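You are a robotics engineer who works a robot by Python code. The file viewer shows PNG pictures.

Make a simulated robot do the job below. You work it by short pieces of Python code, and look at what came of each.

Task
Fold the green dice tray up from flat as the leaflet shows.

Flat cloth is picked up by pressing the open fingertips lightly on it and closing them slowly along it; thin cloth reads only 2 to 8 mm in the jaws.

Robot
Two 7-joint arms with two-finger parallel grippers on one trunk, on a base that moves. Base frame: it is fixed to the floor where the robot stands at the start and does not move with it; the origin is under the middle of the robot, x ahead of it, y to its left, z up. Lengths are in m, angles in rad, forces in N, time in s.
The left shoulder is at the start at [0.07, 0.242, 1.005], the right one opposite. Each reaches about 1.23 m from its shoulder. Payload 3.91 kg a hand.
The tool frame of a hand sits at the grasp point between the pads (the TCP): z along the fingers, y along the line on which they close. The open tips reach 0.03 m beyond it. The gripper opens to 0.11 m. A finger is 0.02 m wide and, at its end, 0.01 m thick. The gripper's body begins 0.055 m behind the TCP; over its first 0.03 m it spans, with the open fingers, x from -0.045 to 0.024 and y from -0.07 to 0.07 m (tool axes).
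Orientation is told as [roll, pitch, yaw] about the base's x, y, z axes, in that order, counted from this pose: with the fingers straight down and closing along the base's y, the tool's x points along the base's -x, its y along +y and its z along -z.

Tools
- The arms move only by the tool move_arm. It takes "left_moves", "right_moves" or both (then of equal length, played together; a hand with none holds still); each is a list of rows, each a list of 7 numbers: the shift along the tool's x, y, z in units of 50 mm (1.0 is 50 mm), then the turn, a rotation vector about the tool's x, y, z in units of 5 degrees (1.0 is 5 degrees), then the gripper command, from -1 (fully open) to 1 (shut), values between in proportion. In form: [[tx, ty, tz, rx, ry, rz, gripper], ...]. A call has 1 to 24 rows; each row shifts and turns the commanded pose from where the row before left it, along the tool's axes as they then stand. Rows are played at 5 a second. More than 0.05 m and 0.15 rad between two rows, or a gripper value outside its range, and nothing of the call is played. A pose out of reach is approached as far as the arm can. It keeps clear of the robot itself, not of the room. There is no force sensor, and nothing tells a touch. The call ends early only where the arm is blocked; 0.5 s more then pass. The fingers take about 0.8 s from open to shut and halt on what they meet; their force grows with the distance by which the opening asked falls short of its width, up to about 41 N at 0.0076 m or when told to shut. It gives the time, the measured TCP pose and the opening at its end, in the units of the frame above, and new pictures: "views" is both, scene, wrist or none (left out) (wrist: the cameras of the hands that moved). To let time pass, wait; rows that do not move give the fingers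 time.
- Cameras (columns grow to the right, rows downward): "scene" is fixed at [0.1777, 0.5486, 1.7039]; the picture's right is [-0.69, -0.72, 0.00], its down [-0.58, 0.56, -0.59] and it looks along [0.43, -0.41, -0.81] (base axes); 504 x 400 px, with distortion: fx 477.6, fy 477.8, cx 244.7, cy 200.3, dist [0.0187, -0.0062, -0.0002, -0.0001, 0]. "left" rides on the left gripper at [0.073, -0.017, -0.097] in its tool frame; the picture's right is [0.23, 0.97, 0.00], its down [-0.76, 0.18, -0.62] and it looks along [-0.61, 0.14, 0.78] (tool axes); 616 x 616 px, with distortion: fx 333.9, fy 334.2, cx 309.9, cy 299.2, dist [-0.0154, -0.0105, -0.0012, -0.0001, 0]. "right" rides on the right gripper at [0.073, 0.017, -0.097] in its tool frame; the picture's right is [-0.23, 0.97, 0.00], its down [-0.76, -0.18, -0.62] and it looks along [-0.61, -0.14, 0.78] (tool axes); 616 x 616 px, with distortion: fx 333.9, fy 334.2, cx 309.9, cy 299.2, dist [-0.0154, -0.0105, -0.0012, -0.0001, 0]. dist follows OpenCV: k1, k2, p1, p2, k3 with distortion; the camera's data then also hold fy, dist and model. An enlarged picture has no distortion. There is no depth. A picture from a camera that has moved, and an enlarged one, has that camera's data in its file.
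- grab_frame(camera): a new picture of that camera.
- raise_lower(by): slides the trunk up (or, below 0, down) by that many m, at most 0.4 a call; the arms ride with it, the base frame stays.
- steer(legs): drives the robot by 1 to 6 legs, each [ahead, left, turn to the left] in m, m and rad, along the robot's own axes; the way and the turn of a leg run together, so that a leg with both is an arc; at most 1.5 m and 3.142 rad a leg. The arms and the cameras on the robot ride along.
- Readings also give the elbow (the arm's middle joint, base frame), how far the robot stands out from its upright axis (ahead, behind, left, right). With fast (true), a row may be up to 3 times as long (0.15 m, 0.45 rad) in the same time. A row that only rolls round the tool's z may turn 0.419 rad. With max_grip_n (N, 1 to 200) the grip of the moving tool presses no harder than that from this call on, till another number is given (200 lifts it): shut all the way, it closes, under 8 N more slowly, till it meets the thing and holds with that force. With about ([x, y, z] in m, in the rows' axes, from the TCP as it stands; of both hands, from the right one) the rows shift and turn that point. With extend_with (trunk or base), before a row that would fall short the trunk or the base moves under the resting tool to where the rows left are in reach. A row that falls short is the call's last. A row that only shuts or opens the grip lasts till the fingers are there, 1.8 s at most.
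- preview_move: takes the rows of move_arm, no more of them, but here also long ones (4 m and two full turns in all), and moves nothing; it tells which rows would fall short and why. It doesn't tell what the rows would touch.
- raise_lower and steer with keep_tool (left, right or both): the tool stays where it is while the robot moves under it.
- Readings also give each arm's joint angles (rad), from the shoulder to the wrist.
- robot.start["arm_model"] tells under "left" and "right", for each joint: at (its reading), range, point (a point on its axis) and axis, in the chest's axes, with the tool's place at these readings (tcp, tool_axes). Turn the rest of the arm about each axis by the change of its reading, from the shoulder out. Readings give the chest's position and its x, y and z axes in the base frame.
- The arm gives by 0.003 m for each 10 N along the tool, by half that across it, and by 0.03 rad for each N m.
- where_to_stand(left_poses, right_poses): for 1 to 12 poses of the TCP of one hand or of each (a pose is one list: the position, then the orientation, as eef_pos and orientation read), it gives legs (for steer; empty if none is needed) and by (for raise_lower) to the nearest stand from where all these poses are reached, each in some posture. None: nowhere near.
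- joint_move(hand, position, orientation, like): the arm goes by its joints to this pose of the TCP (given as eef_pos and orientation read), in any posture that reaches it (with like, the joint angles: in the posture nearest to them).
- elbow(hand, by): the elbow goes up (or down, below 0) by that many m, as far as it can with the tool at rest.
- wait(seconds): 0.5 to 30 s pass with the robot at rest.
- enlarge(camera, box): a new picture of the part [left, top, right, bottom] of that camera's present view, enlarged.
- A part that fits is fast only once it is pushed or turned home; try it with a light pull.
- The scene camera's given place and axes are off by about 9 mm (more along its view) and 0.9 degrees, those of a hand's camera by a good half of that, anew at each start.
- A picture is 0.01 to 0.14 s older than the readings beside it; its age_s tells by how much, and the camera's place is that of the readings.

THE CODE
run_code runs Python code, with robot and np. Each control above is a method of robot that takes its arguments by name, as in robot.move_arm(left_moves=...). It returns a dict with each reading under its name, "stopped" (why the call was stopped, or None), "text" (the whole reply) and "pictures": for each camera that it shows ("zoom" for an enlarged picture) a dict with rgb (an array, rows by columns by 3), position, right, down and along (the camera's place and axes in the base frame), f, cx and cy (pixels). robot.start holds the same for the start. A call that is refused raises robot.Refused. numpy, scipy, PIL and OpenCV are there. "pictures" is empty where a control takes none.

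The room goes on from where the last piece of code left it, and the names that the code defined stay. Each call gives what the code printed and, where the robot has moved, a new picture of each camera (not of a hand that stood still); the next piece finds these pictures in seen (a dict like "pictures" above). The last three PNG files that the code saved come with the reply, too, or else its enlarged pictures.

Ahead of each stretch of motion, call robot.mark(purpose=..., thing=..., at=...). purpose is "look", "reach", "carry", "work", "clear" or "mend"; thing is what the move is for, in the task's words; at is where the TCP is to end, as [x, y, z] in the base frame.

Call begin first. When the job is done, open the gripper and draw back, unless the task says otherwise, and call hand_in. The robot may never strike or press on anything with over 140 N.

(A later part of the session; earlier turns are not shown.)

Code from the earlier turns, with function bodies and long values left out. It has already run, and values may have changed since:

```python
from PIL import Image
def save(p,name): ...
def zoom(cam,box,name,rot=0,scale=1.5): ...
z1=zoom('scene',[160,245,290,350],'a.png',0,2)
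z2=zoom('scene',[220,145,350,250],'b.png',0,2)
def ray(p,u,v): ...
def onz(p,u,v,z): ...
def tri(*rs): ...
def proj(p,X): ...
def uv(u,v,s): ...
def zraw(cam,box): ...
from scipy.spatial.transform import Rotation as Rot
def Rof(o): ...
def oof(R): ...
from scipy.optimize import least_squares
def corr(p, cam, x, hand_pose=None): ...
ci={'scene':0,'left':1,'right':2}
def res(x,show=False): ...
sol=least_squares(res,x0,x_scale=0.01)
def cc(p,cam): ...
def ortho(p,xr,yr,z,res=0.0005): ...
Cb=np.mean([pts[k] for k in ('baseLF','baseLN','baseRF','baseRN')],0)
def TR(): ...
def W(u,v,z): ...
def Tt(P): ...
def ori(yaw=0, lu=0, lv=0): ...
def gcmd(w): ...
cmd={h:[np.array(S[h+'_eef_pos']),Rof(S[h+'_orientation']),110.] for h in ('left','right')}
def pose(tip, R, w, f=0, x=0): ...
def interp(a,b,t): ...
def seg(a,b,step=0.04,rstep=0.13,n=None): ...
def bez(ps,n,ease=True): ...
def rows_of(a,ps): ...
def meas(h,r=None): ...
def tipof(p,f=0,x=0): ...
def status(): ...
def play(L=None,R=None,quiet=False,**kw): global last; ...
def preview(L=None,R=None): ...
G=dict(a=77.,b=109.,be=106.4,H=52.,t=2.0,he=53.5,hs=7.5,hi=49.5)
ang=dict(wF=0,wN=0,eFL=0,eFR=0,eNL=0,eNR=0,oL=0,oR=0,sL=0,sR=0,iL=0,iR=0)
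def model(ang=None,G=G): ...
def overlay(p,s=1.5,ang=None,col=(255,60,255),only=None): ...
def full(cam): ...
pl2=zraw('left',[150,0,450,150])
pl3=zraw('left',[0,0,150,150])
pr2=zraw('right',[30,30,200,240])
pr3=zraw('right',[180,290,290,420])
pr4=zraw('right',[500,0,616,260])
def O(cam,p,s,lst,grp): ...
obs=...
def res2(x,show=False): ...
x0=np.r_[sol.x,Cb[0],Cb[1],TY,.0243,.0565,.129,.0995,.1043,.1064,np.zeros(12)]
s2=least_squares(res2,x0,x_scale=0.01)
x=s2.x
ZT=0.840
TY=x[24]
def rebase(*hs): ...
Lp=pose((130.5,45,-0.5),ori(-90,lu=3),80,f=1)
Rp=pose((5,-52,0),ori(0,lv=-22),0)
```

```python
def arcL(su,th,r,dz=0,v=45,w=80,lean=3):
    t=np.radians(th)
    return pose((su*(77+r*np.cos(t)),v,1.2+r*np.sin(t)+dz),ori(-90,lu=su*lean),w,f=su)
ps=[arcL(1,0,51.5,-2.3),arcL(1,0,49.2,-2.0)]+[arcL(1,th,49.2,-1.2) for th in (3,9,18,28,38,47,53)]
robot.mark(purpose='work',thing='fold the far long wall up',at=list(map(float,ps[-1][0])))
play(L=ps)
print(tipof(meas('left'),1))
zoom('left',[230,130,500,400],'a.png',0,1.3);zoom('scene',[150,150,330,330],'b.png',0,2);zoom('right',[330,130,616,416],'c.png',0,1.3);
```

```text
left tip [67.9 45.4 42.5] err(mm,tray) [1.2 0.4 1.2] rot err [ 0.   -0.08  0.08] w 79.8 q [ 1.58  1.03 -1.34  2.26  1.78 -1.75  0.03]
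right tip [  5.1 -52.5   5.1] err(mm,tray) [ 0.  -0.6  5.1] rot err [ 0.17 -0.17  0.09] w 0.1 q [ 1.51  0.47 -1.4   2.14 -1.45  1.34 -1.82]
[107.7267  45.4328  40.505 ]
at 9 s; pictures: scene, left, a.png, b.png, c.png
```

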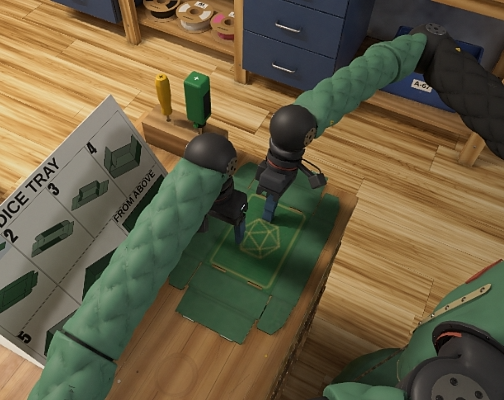

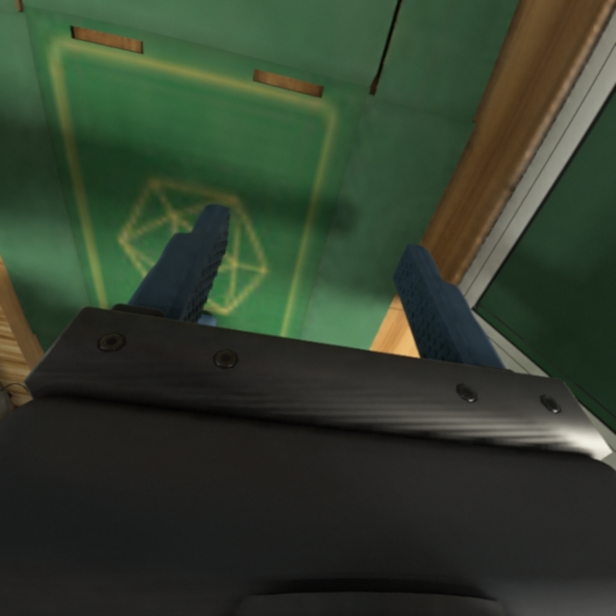

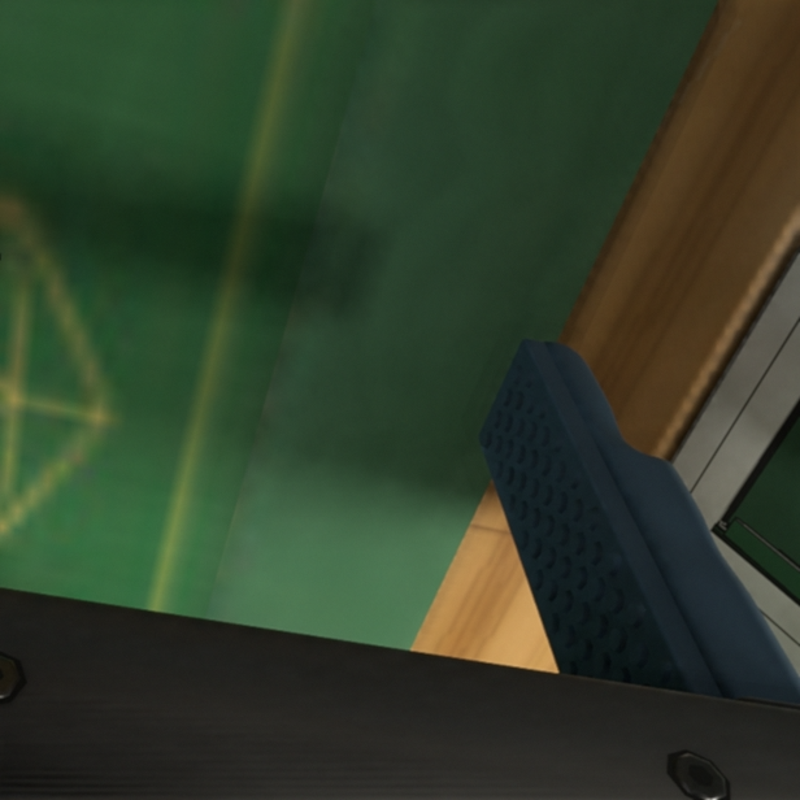

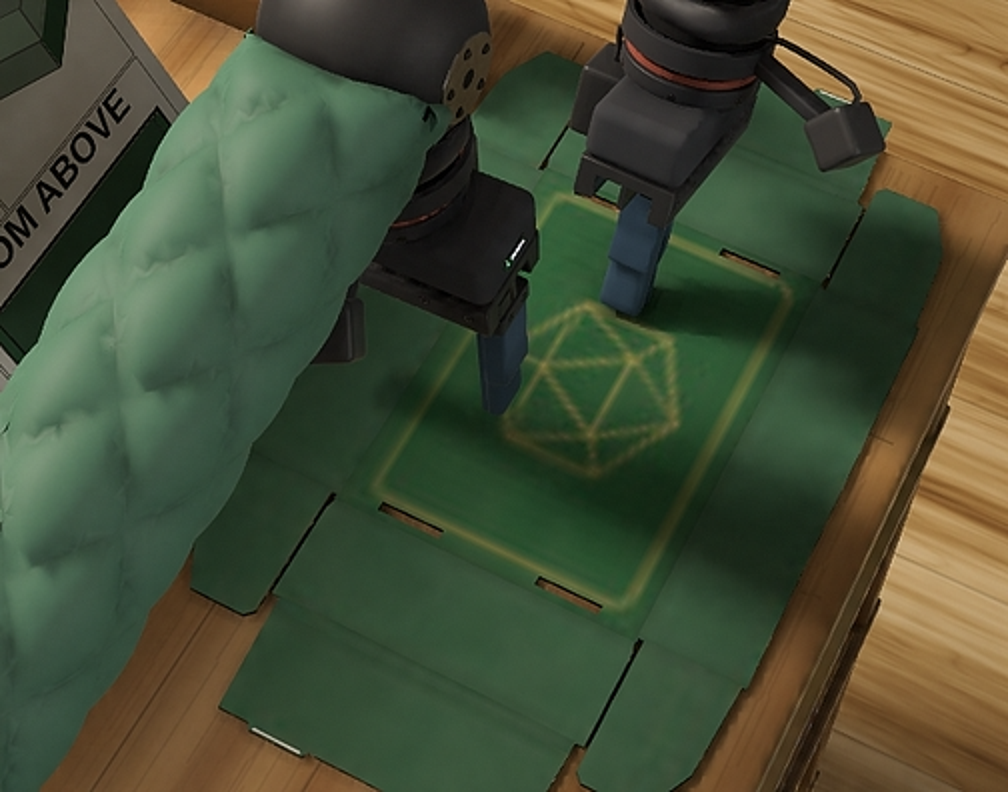

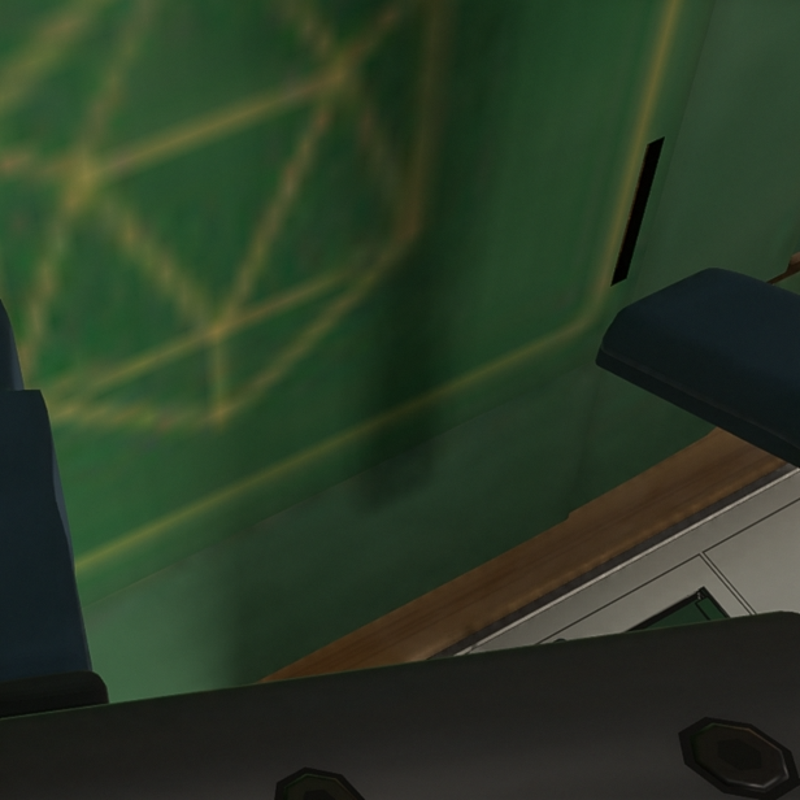

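```python
ps_=zraw('scene',[160,150,340,350]);pl=full('left');pr=full('right')
Image.fromarray(overlay(cc(ps_,'scene'),2.2)).save('a.png');Image.fromarray(overlay(cc(pl,'left'))).save('b.png');Image.fromarray(overlay(cc(pr,'right'))).save('c.png')
```

```text
at 9 s; pictures: a.png, b.png, c.png
```

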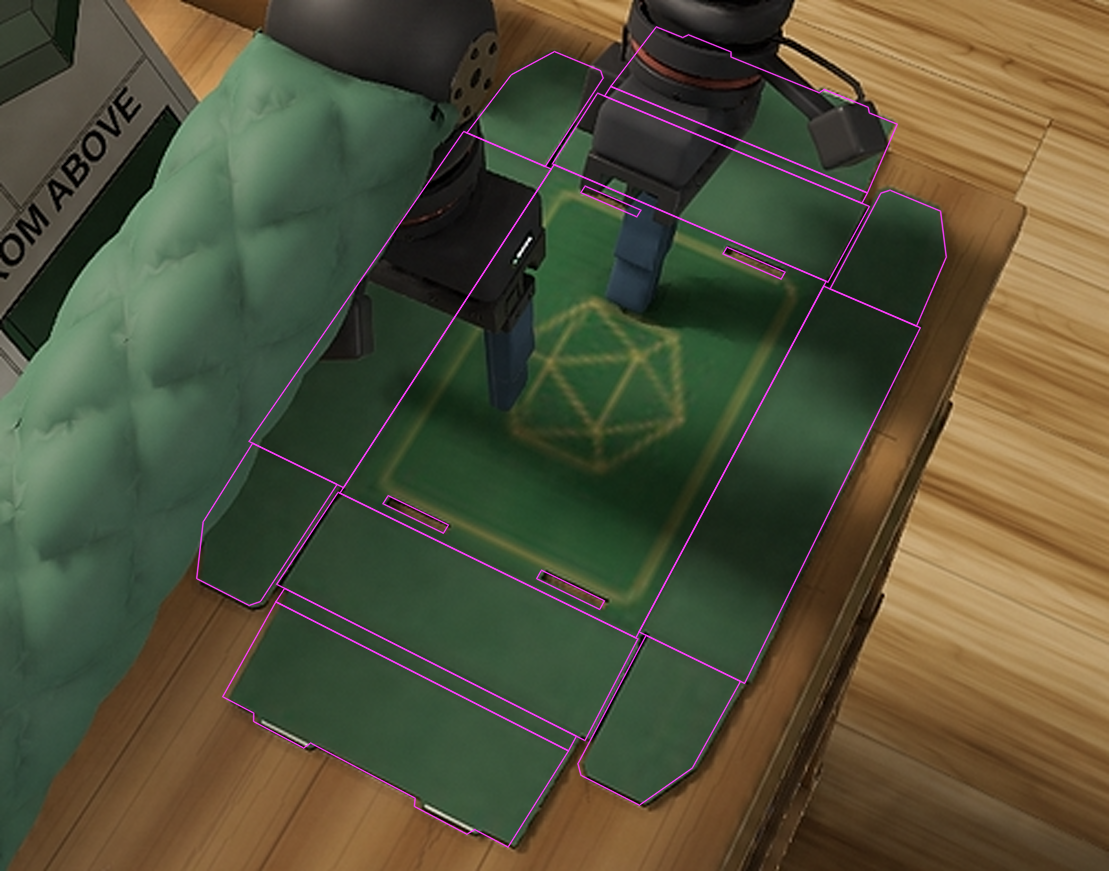

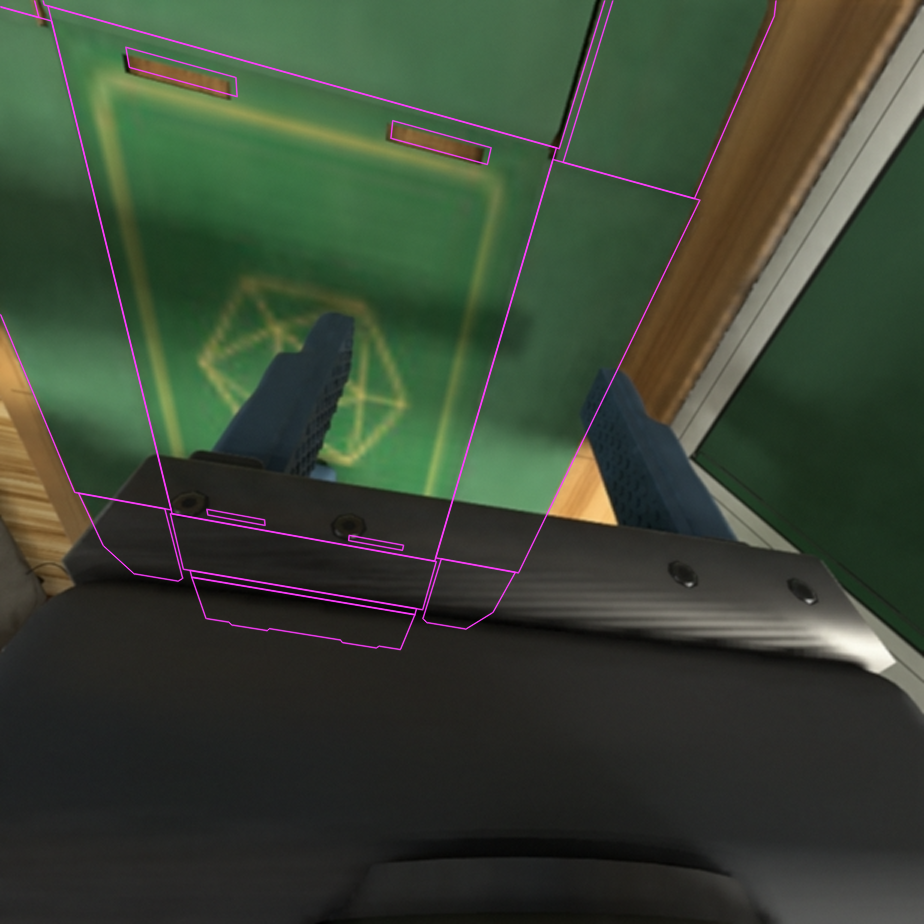

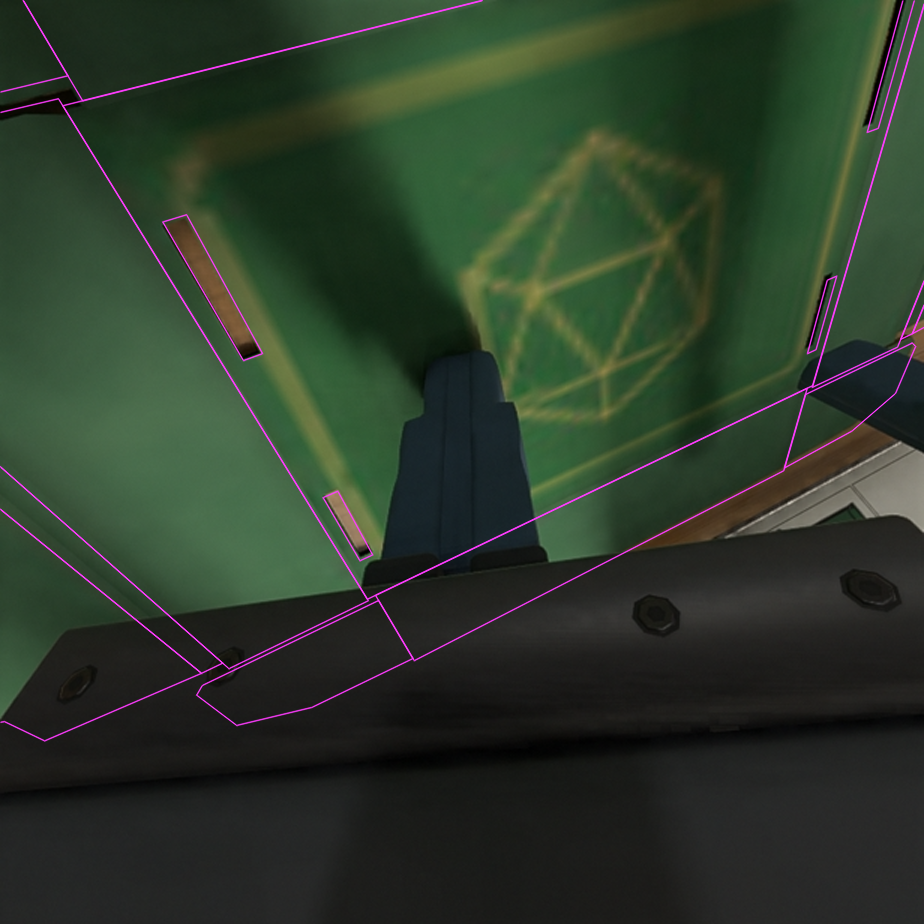

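```python
Lp=pose((132,22,-1.2),ori(-90,lu=3),80,f=1)
Lc=pose((136,24,25),ori(-90,lu=3),80,f=1)
Rp=pose((5,-52,-3),ori(0,lv=-22),0)
robot.mark(purpose='mend',thing='far long wall: take its edge again',at=list(map(float,Lp[0])))
Ls=bez([cmd['left'],Lc,Lp],6)+[Lp,pose((128,22,-1.2),ori(-90,lu=3),80,f=1),pose((124,22,-1.0),ori(-90,lu=3),80,f=1)]
play(L=Ls,R=seg(cmd['right'],Rp,n=4))
print(tipof(meas('left'),1))
zoom('left',[330,180,500,350],'a.png',0,1.3);Image.fromarray(overlay(cc(full('right'),'right'))).save('c.png')
```

```text
left tip [87.1 22.7  2.1] err(mm,tray) [2.7 0.6 1. ] rot err [ 0.12 -0.54  0.31] w 81.0 q [ 1.53  0.98 -1.38  2.22  1.69 -1.71  0.02]
right tip [  4.9 -50.6   4. ] err(mm,tray) [-0.2  1.2  7. ] rot err [ 0.29 -0.23  0.15] w 0.1 q [ 1.51  0.48 -1.4   2.14 -1.46  1.34 -1.83]
[127.5172  22.9036   0.3868]
at 11 s; pictures: scene, left, a.png, c.png
```

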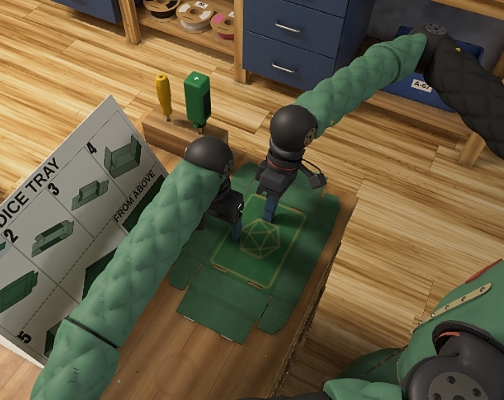

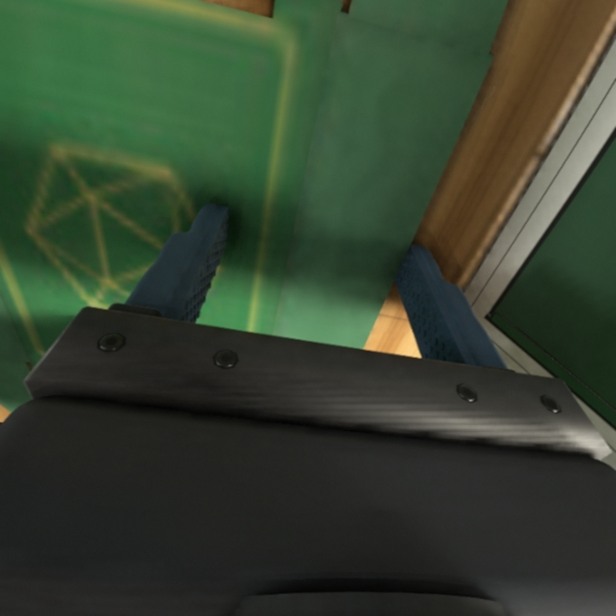

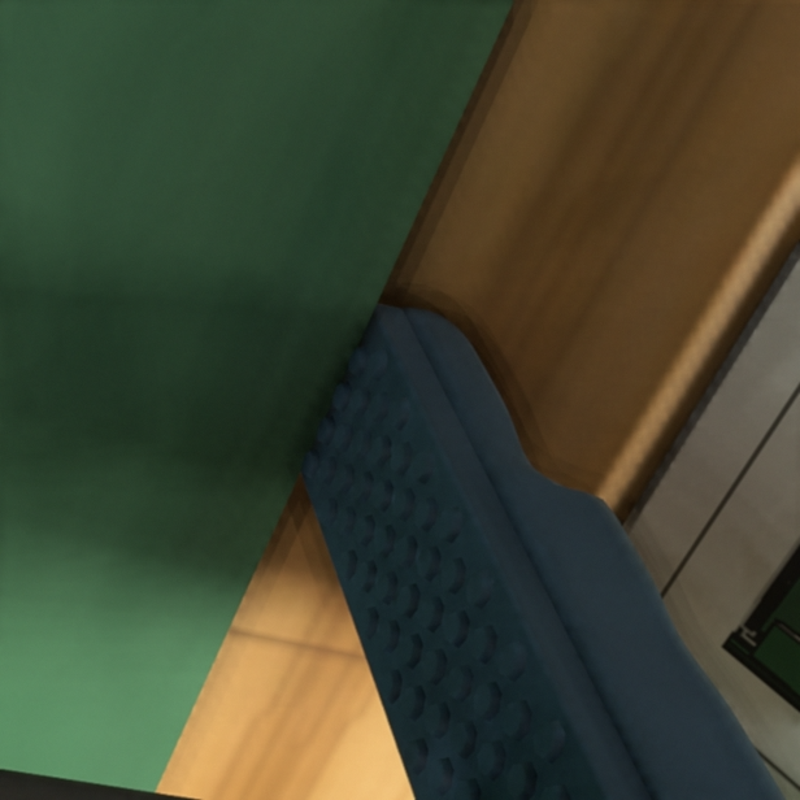

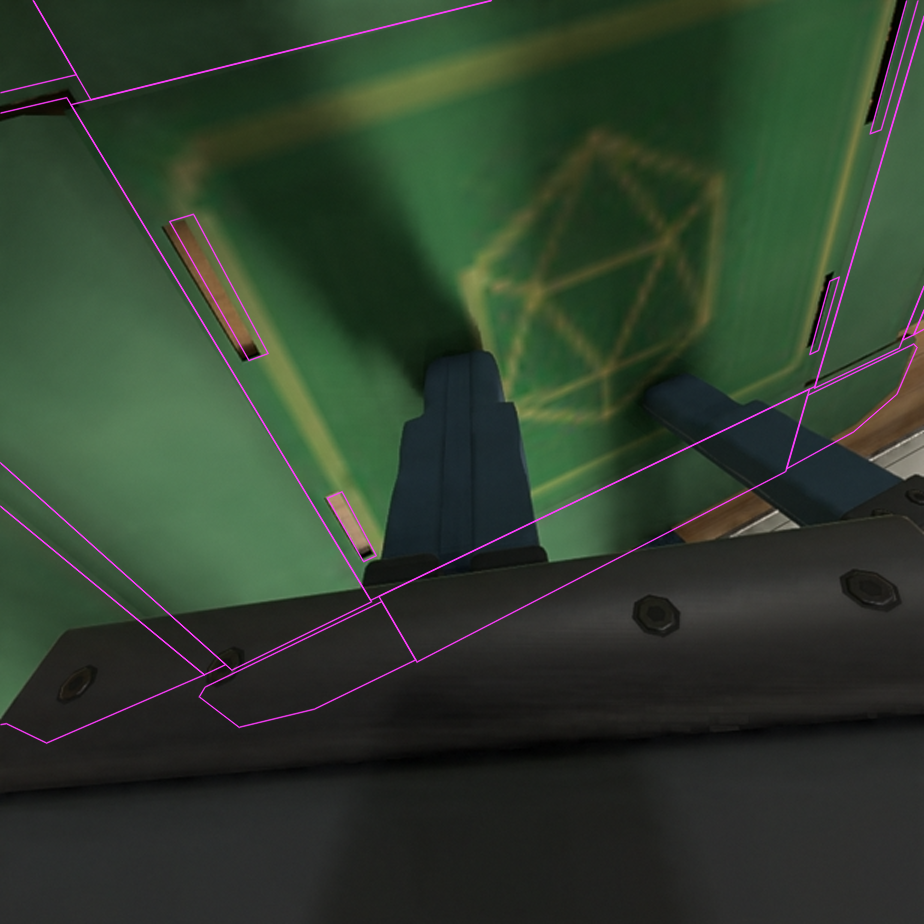

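```python
ps=[arcL(1,th,47,-1.2,v=22) for th in (3,7,12)]
robot.mark(purpose='work',thing='fold the far long wall up',at=list(map(float,ps[-1][0])))
play(L=ps)
print(tipof(meas('left'),1))
zoom('left',[330,180,500,350],'a.png',0,1.3);Image.fromarray(overlay(cc(full('right'),'right'))).save('c.png')
```

```text
left tip [86.  22.9 11.1] err(mm,tray) [ 2.7  0.9 -0.7] rot err [ 0.12 -0.54  0.37] w 81.4 q [ 1.55  0.98 -1.37  2.22  1.7  -1.72  0.03]
right tip [  4.5 -50.7   4.1] err(mm,tray) [-0.5  1.1  7.1] rot err [ 0.23 -0.06  0.21] w 0.1 q [ 1.51  0.48 -1.4   2.14 -1.45  1.34 -1.83]
[126.6456  23.2138   9.3782]
at 12 s; pictures: scene, left, a.png, c.png
```

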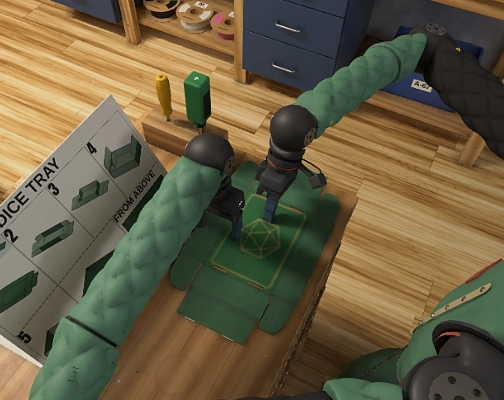

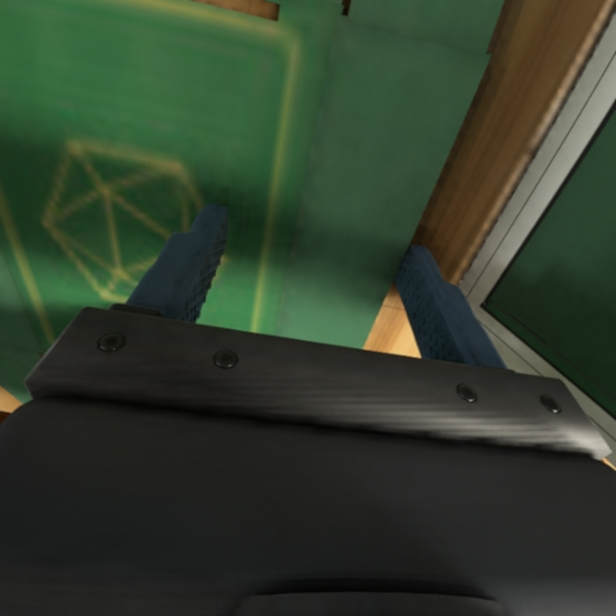

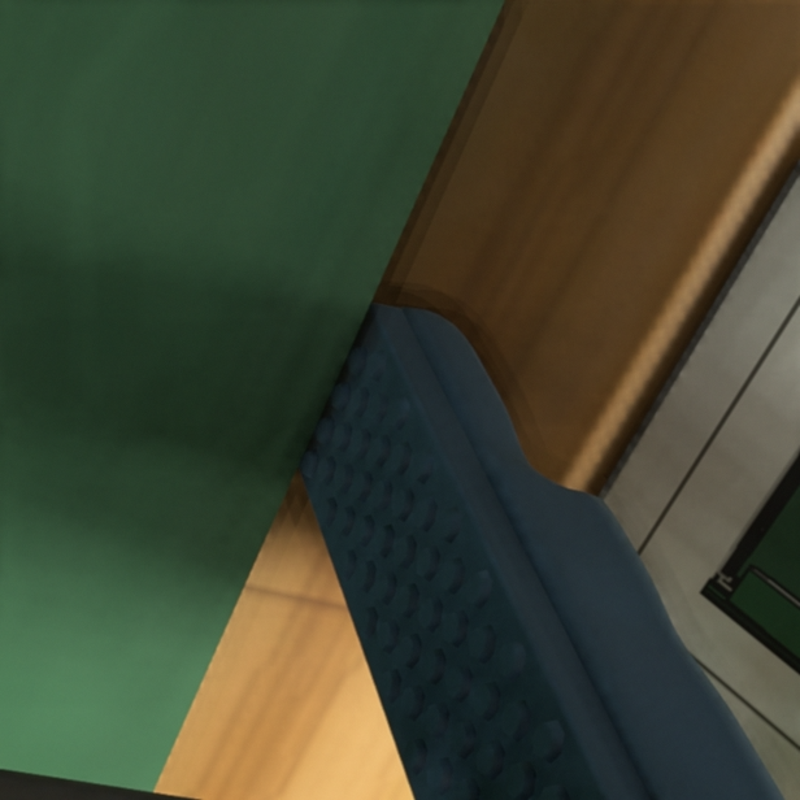

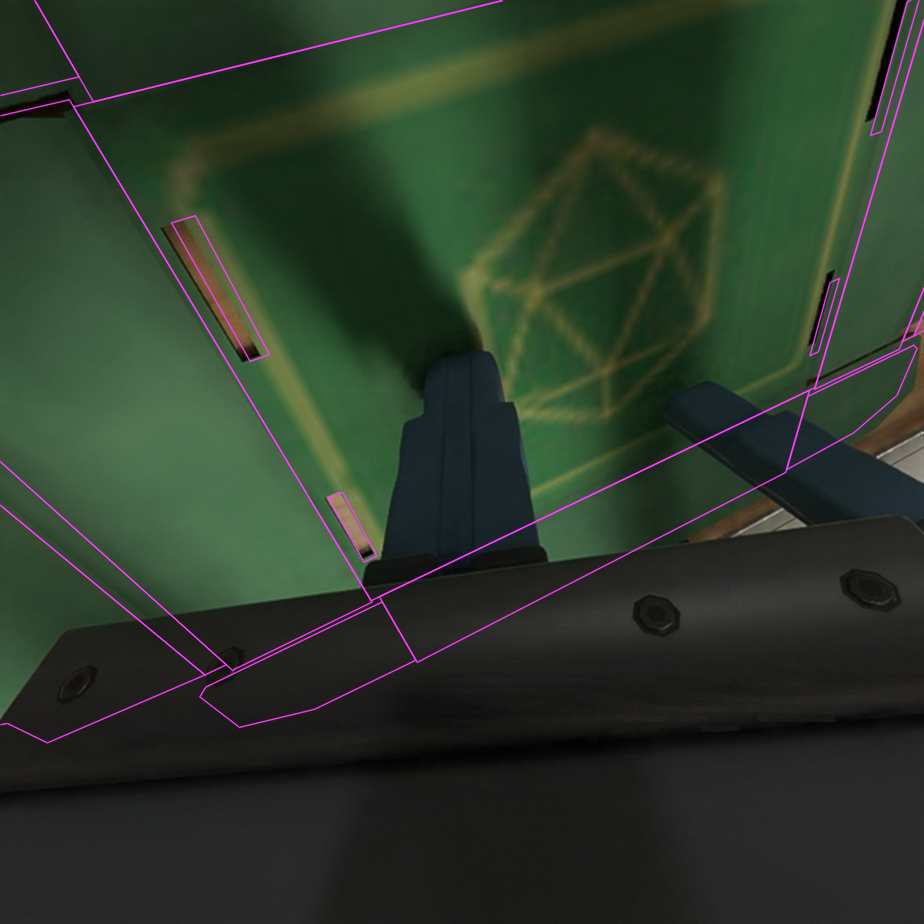

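```python
ps=[arcL(1,th,47,-1.0,v=22) for th in (19,27,35,43,50)]
robot.mark(purpose='work',thing='fold the far long wall up',at=list(map(float,ps[-1][0])))
play(L=ps)
print(tipof(meas('left'),1))
zoom('left',[330,180,500,350],'a.png',0,1.3);Image.fromarray(overlay(cc(full('right'),'right'))).save('c.png')
```

```text
left tip [70.  22.2 41.2] err(mm,tray) [2.3 0.2 2.9] rot err [ 0.06 -0.77  0.43] w 81.4 q [ 1.58  0.98 -1.34  2.25  1.75 -1.75  0.06]
right tip [  4.3 -50.7   4.1] err(mm,tray) [-0.7  1.1  7.1] rot err [ 0.29 -0.17  0.09] w 0.1 q [ 1.51  0.48 -1.4   2.14 -1.45  1.34 -1.83]
[110.6316  22.5254  39.6359]
at 14 s; pictures: scene, left, a.png, c.png
```

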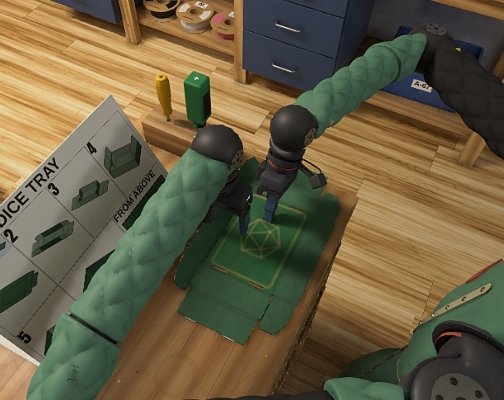

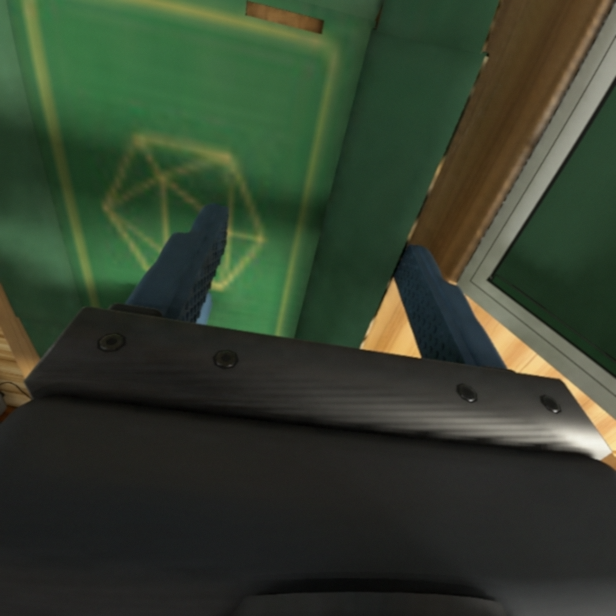

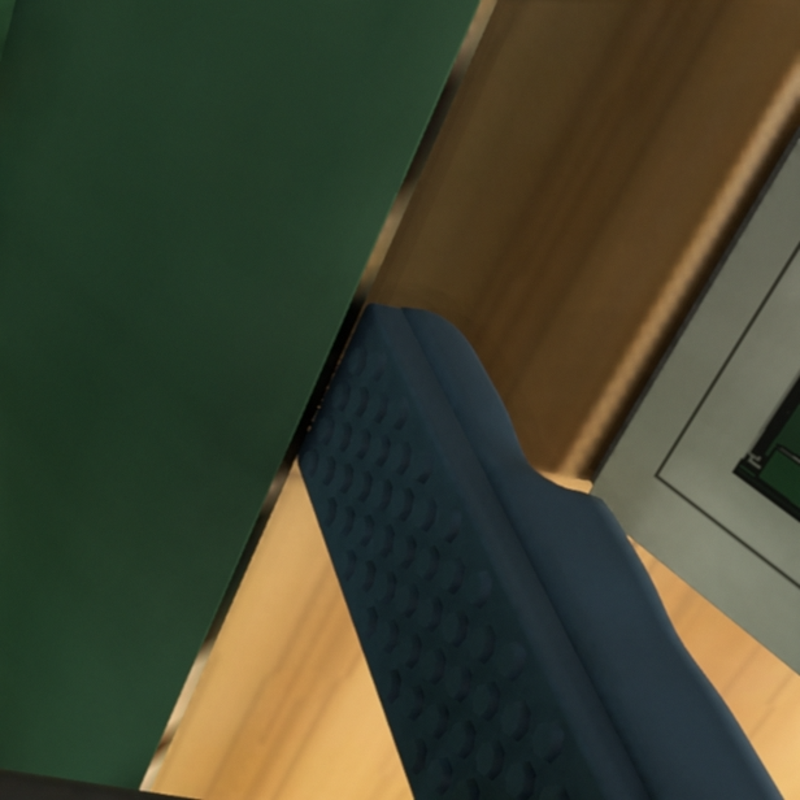

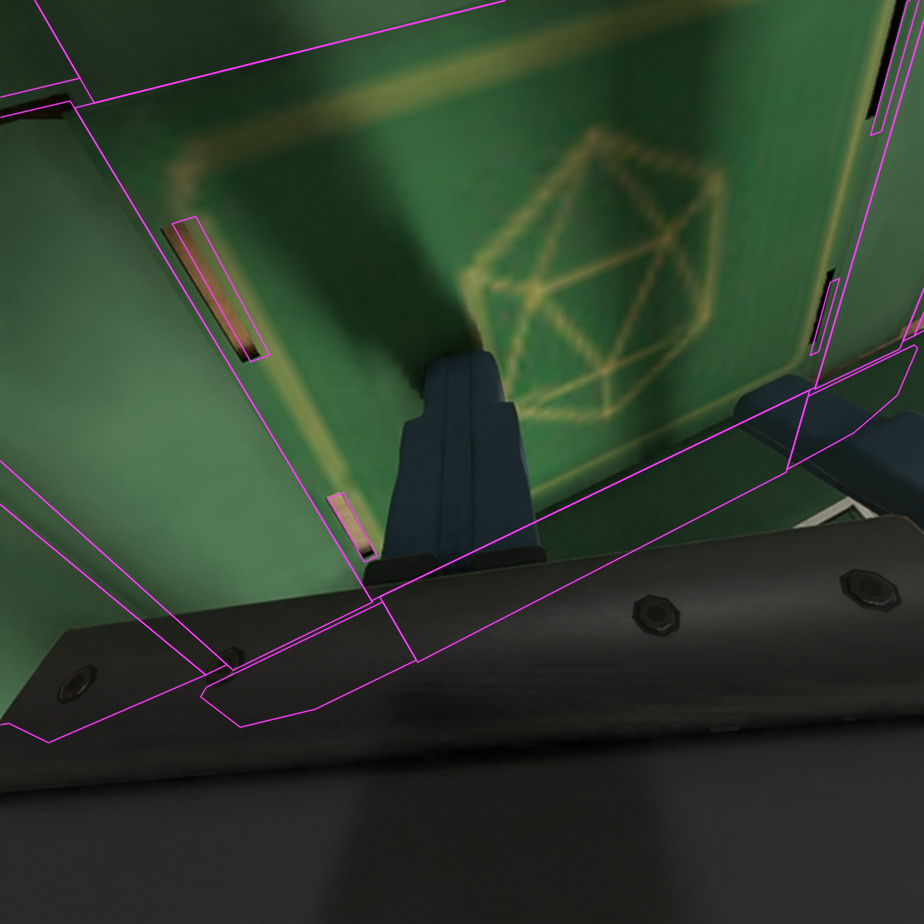

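```python
ps=[arcL(1,th,47.3,-0.7,v=22) for th in (58,67,76,85,93,99)]
robot.mark(purpose='work',thing='fold the far long wall up',at=list(map(float,ps[-1][0])))
play(L=ps)
print(tipof(meas('left'),1))
zoom('left',[330,180,500,350],'a.png',0,1.3);zoom('scene',[150,150,330,330],'b.png',0,2);Image.fromarray(overlay(cc(full('right'),'right'),ang=dict(ang,wF=97))).save('c.png')
```

```text
left tip [31.4 23.7 51.3] err(mm,tray) [1.4 1.7 2. ] rot err [ 0.   -0.65  0.25] w 80.6 q [ 1.62  0.98 -1.34  2.32  1.81 -1.74  0.14]
right tip [  4.3 -50.7   4.1] err(mm,tray) [-0.7  1.1  7.1] rot err [ 0.29 -0.17  0.09] w 0.1 q [ 1.51  0.47 -1.4   2.14 -1.45  1.35 -1.82]
[71.7038 23.8908 49.6734]
at 15 s; pictures: scene, left, a.png, b.png, c.png
```

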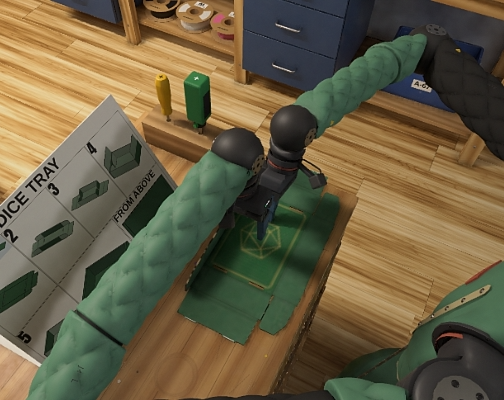

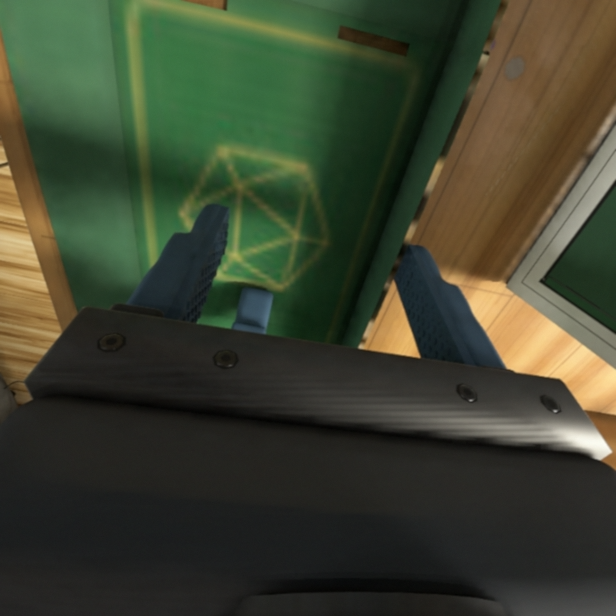

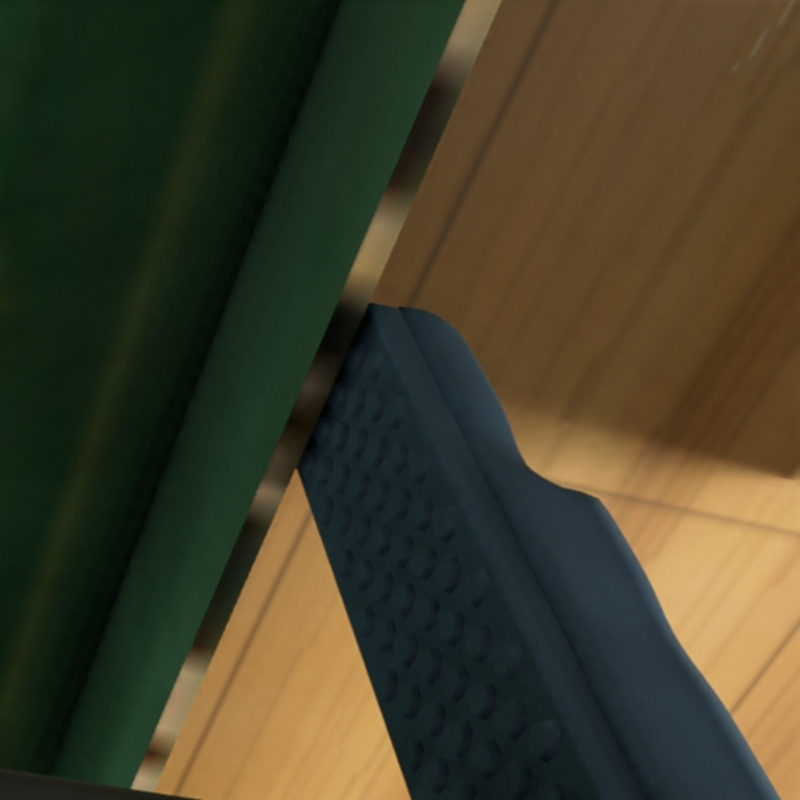

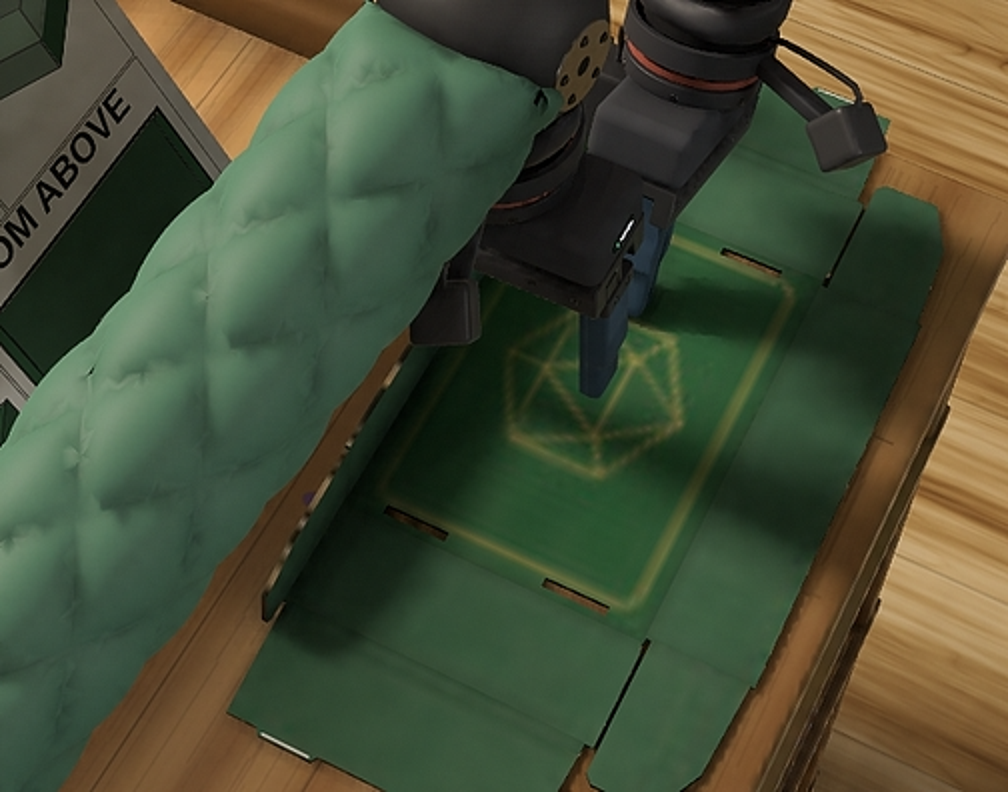

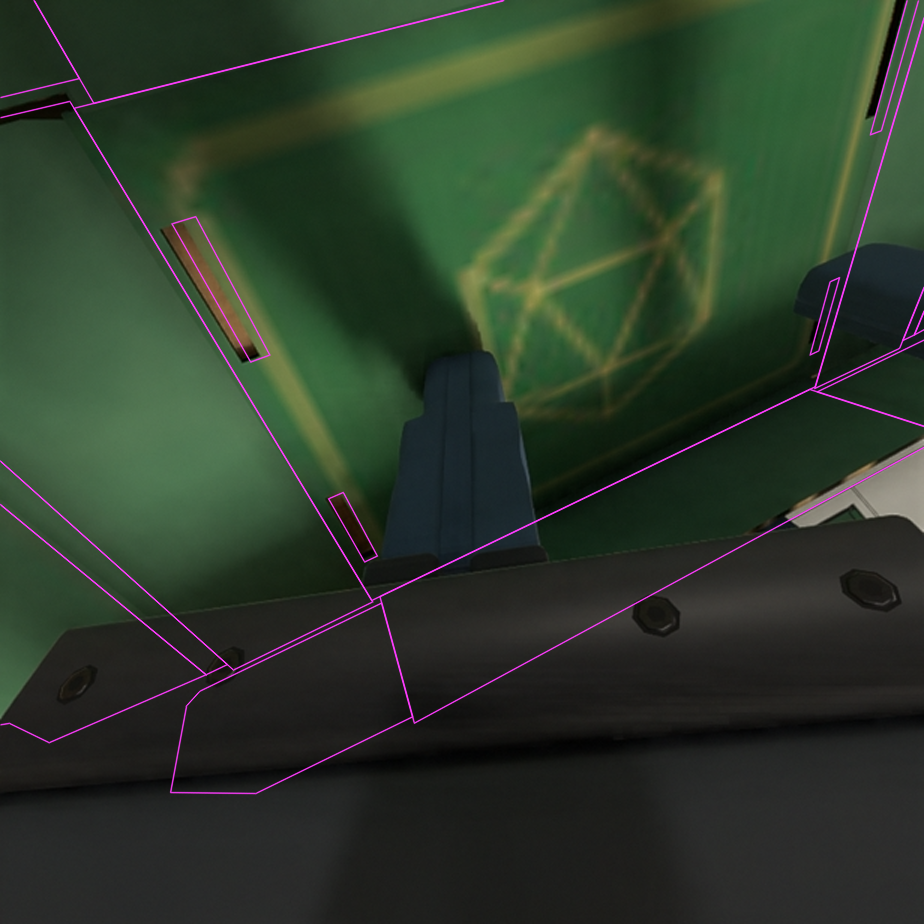

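```python
ps=[pose((u,22,z),ori(-90,lu=3),80,f=1) for u,z in ((80,46),(92,44),(99,41))]
play(L=ps)
print(tipof(meas('left'),1))
pl=full('left')
Image.fromarray(overlay(cc(pl,'left'),ang=dict(ang,wF=80))).save('a.png');zoom('scene',[150,150,330,330],'b.png',0,2);
```

```text
left tip [58.3 22.9 44.1] err(mm,tray) [-0.8  1.   1. ] rot err [-0.06 -0.02  0.2 ] w 80.2 q [ 1.6   0.98 -1.35  2.26  1.78 -1.74  0.08]
right tip [  4.4 -50.8   4.1] err(mm,tray) [-0.6  1.1  7.1] rot err [ 0.29 -0.17  0.09] w 0.1 q [ 1.51  0.47 -1.4   2.14 -1.45  1.35 -1.82]
[98.3414 23.0772 42.0563]
at 16 s; pictures: scene, left, a.png, b.png
```

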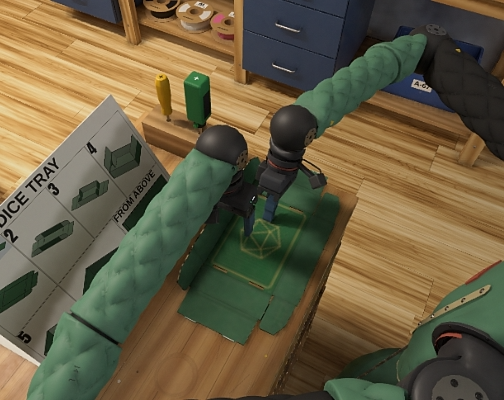

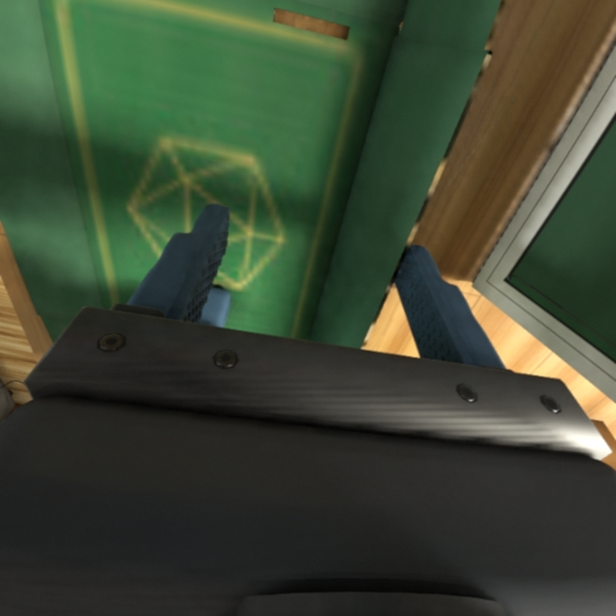

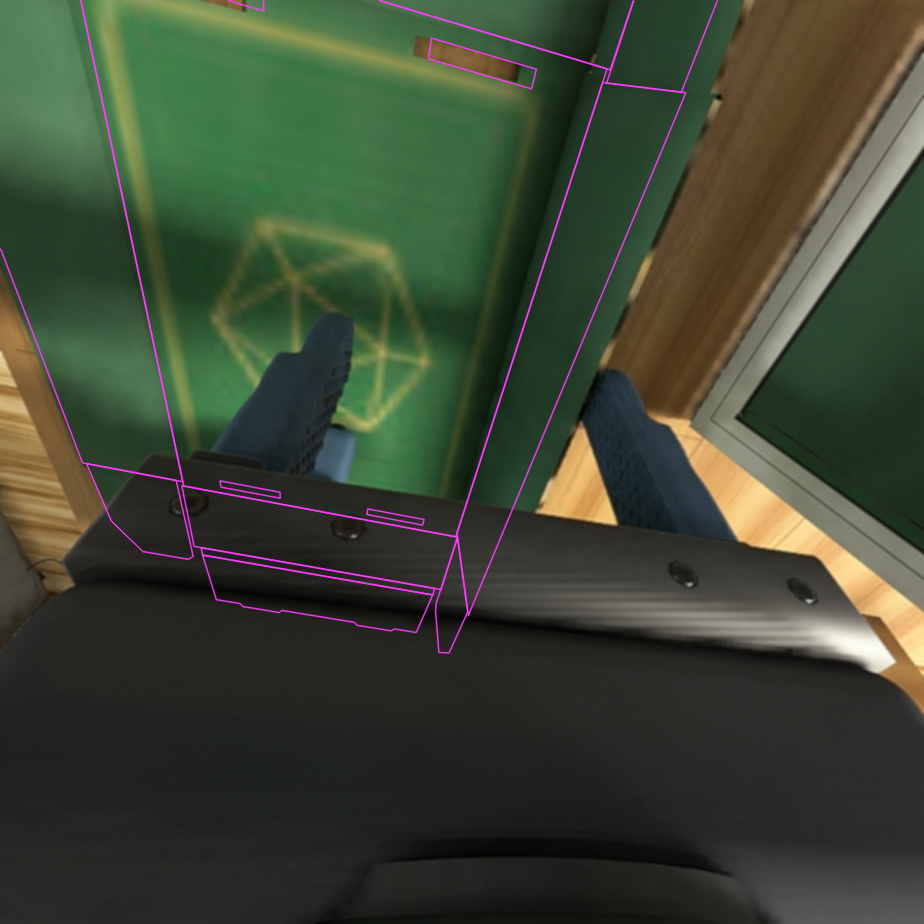

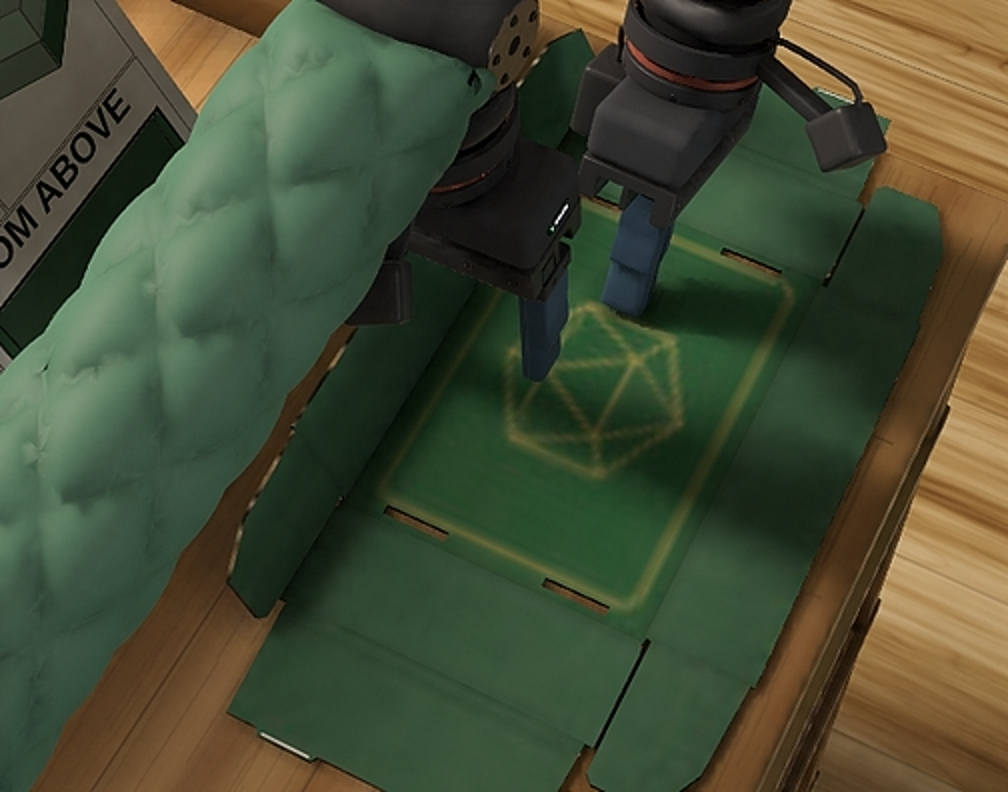

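```python
ps=[pose((u,22,z),ori(-90,lu=3),80,f=1) for u,z in ((107,35),(115,29))]
play(L=ps)
print(tipof(meas('left'),1))
pl=full('left');ps_=zraw('scene',[150,150,330,330])
Image.fromarray(overlay(cc(pl,'left'),ang=dict(ang,wF=60))).save('a.png');Image.fromarray(overlay(cc(ps_,'scene'),2,ang=dict(ang,wF=60))).save('b.png')
```

```text
left tip [74.9 22.1 34.2] err(mm,tray) [-0.1  0.1  3.1] rot err [-0.    0.04  0.25] w 80.1 q [ 1.58  0.98 -1.36  2.23  1.76 -1.74  0.04]
right tip [  4.4 -50.7   4.1] err(mm,tray) [-0.6  1.2  7.1] rot err [ 0.29 -0.17  0.09] w 0.1 q [ 1.51  0.47 -1.4   2.14 -1.45  1.35 -1.82]
[114.913   22.2866  32.1205]
at 17 s; pictures: scene, left, a.png, b.png
```

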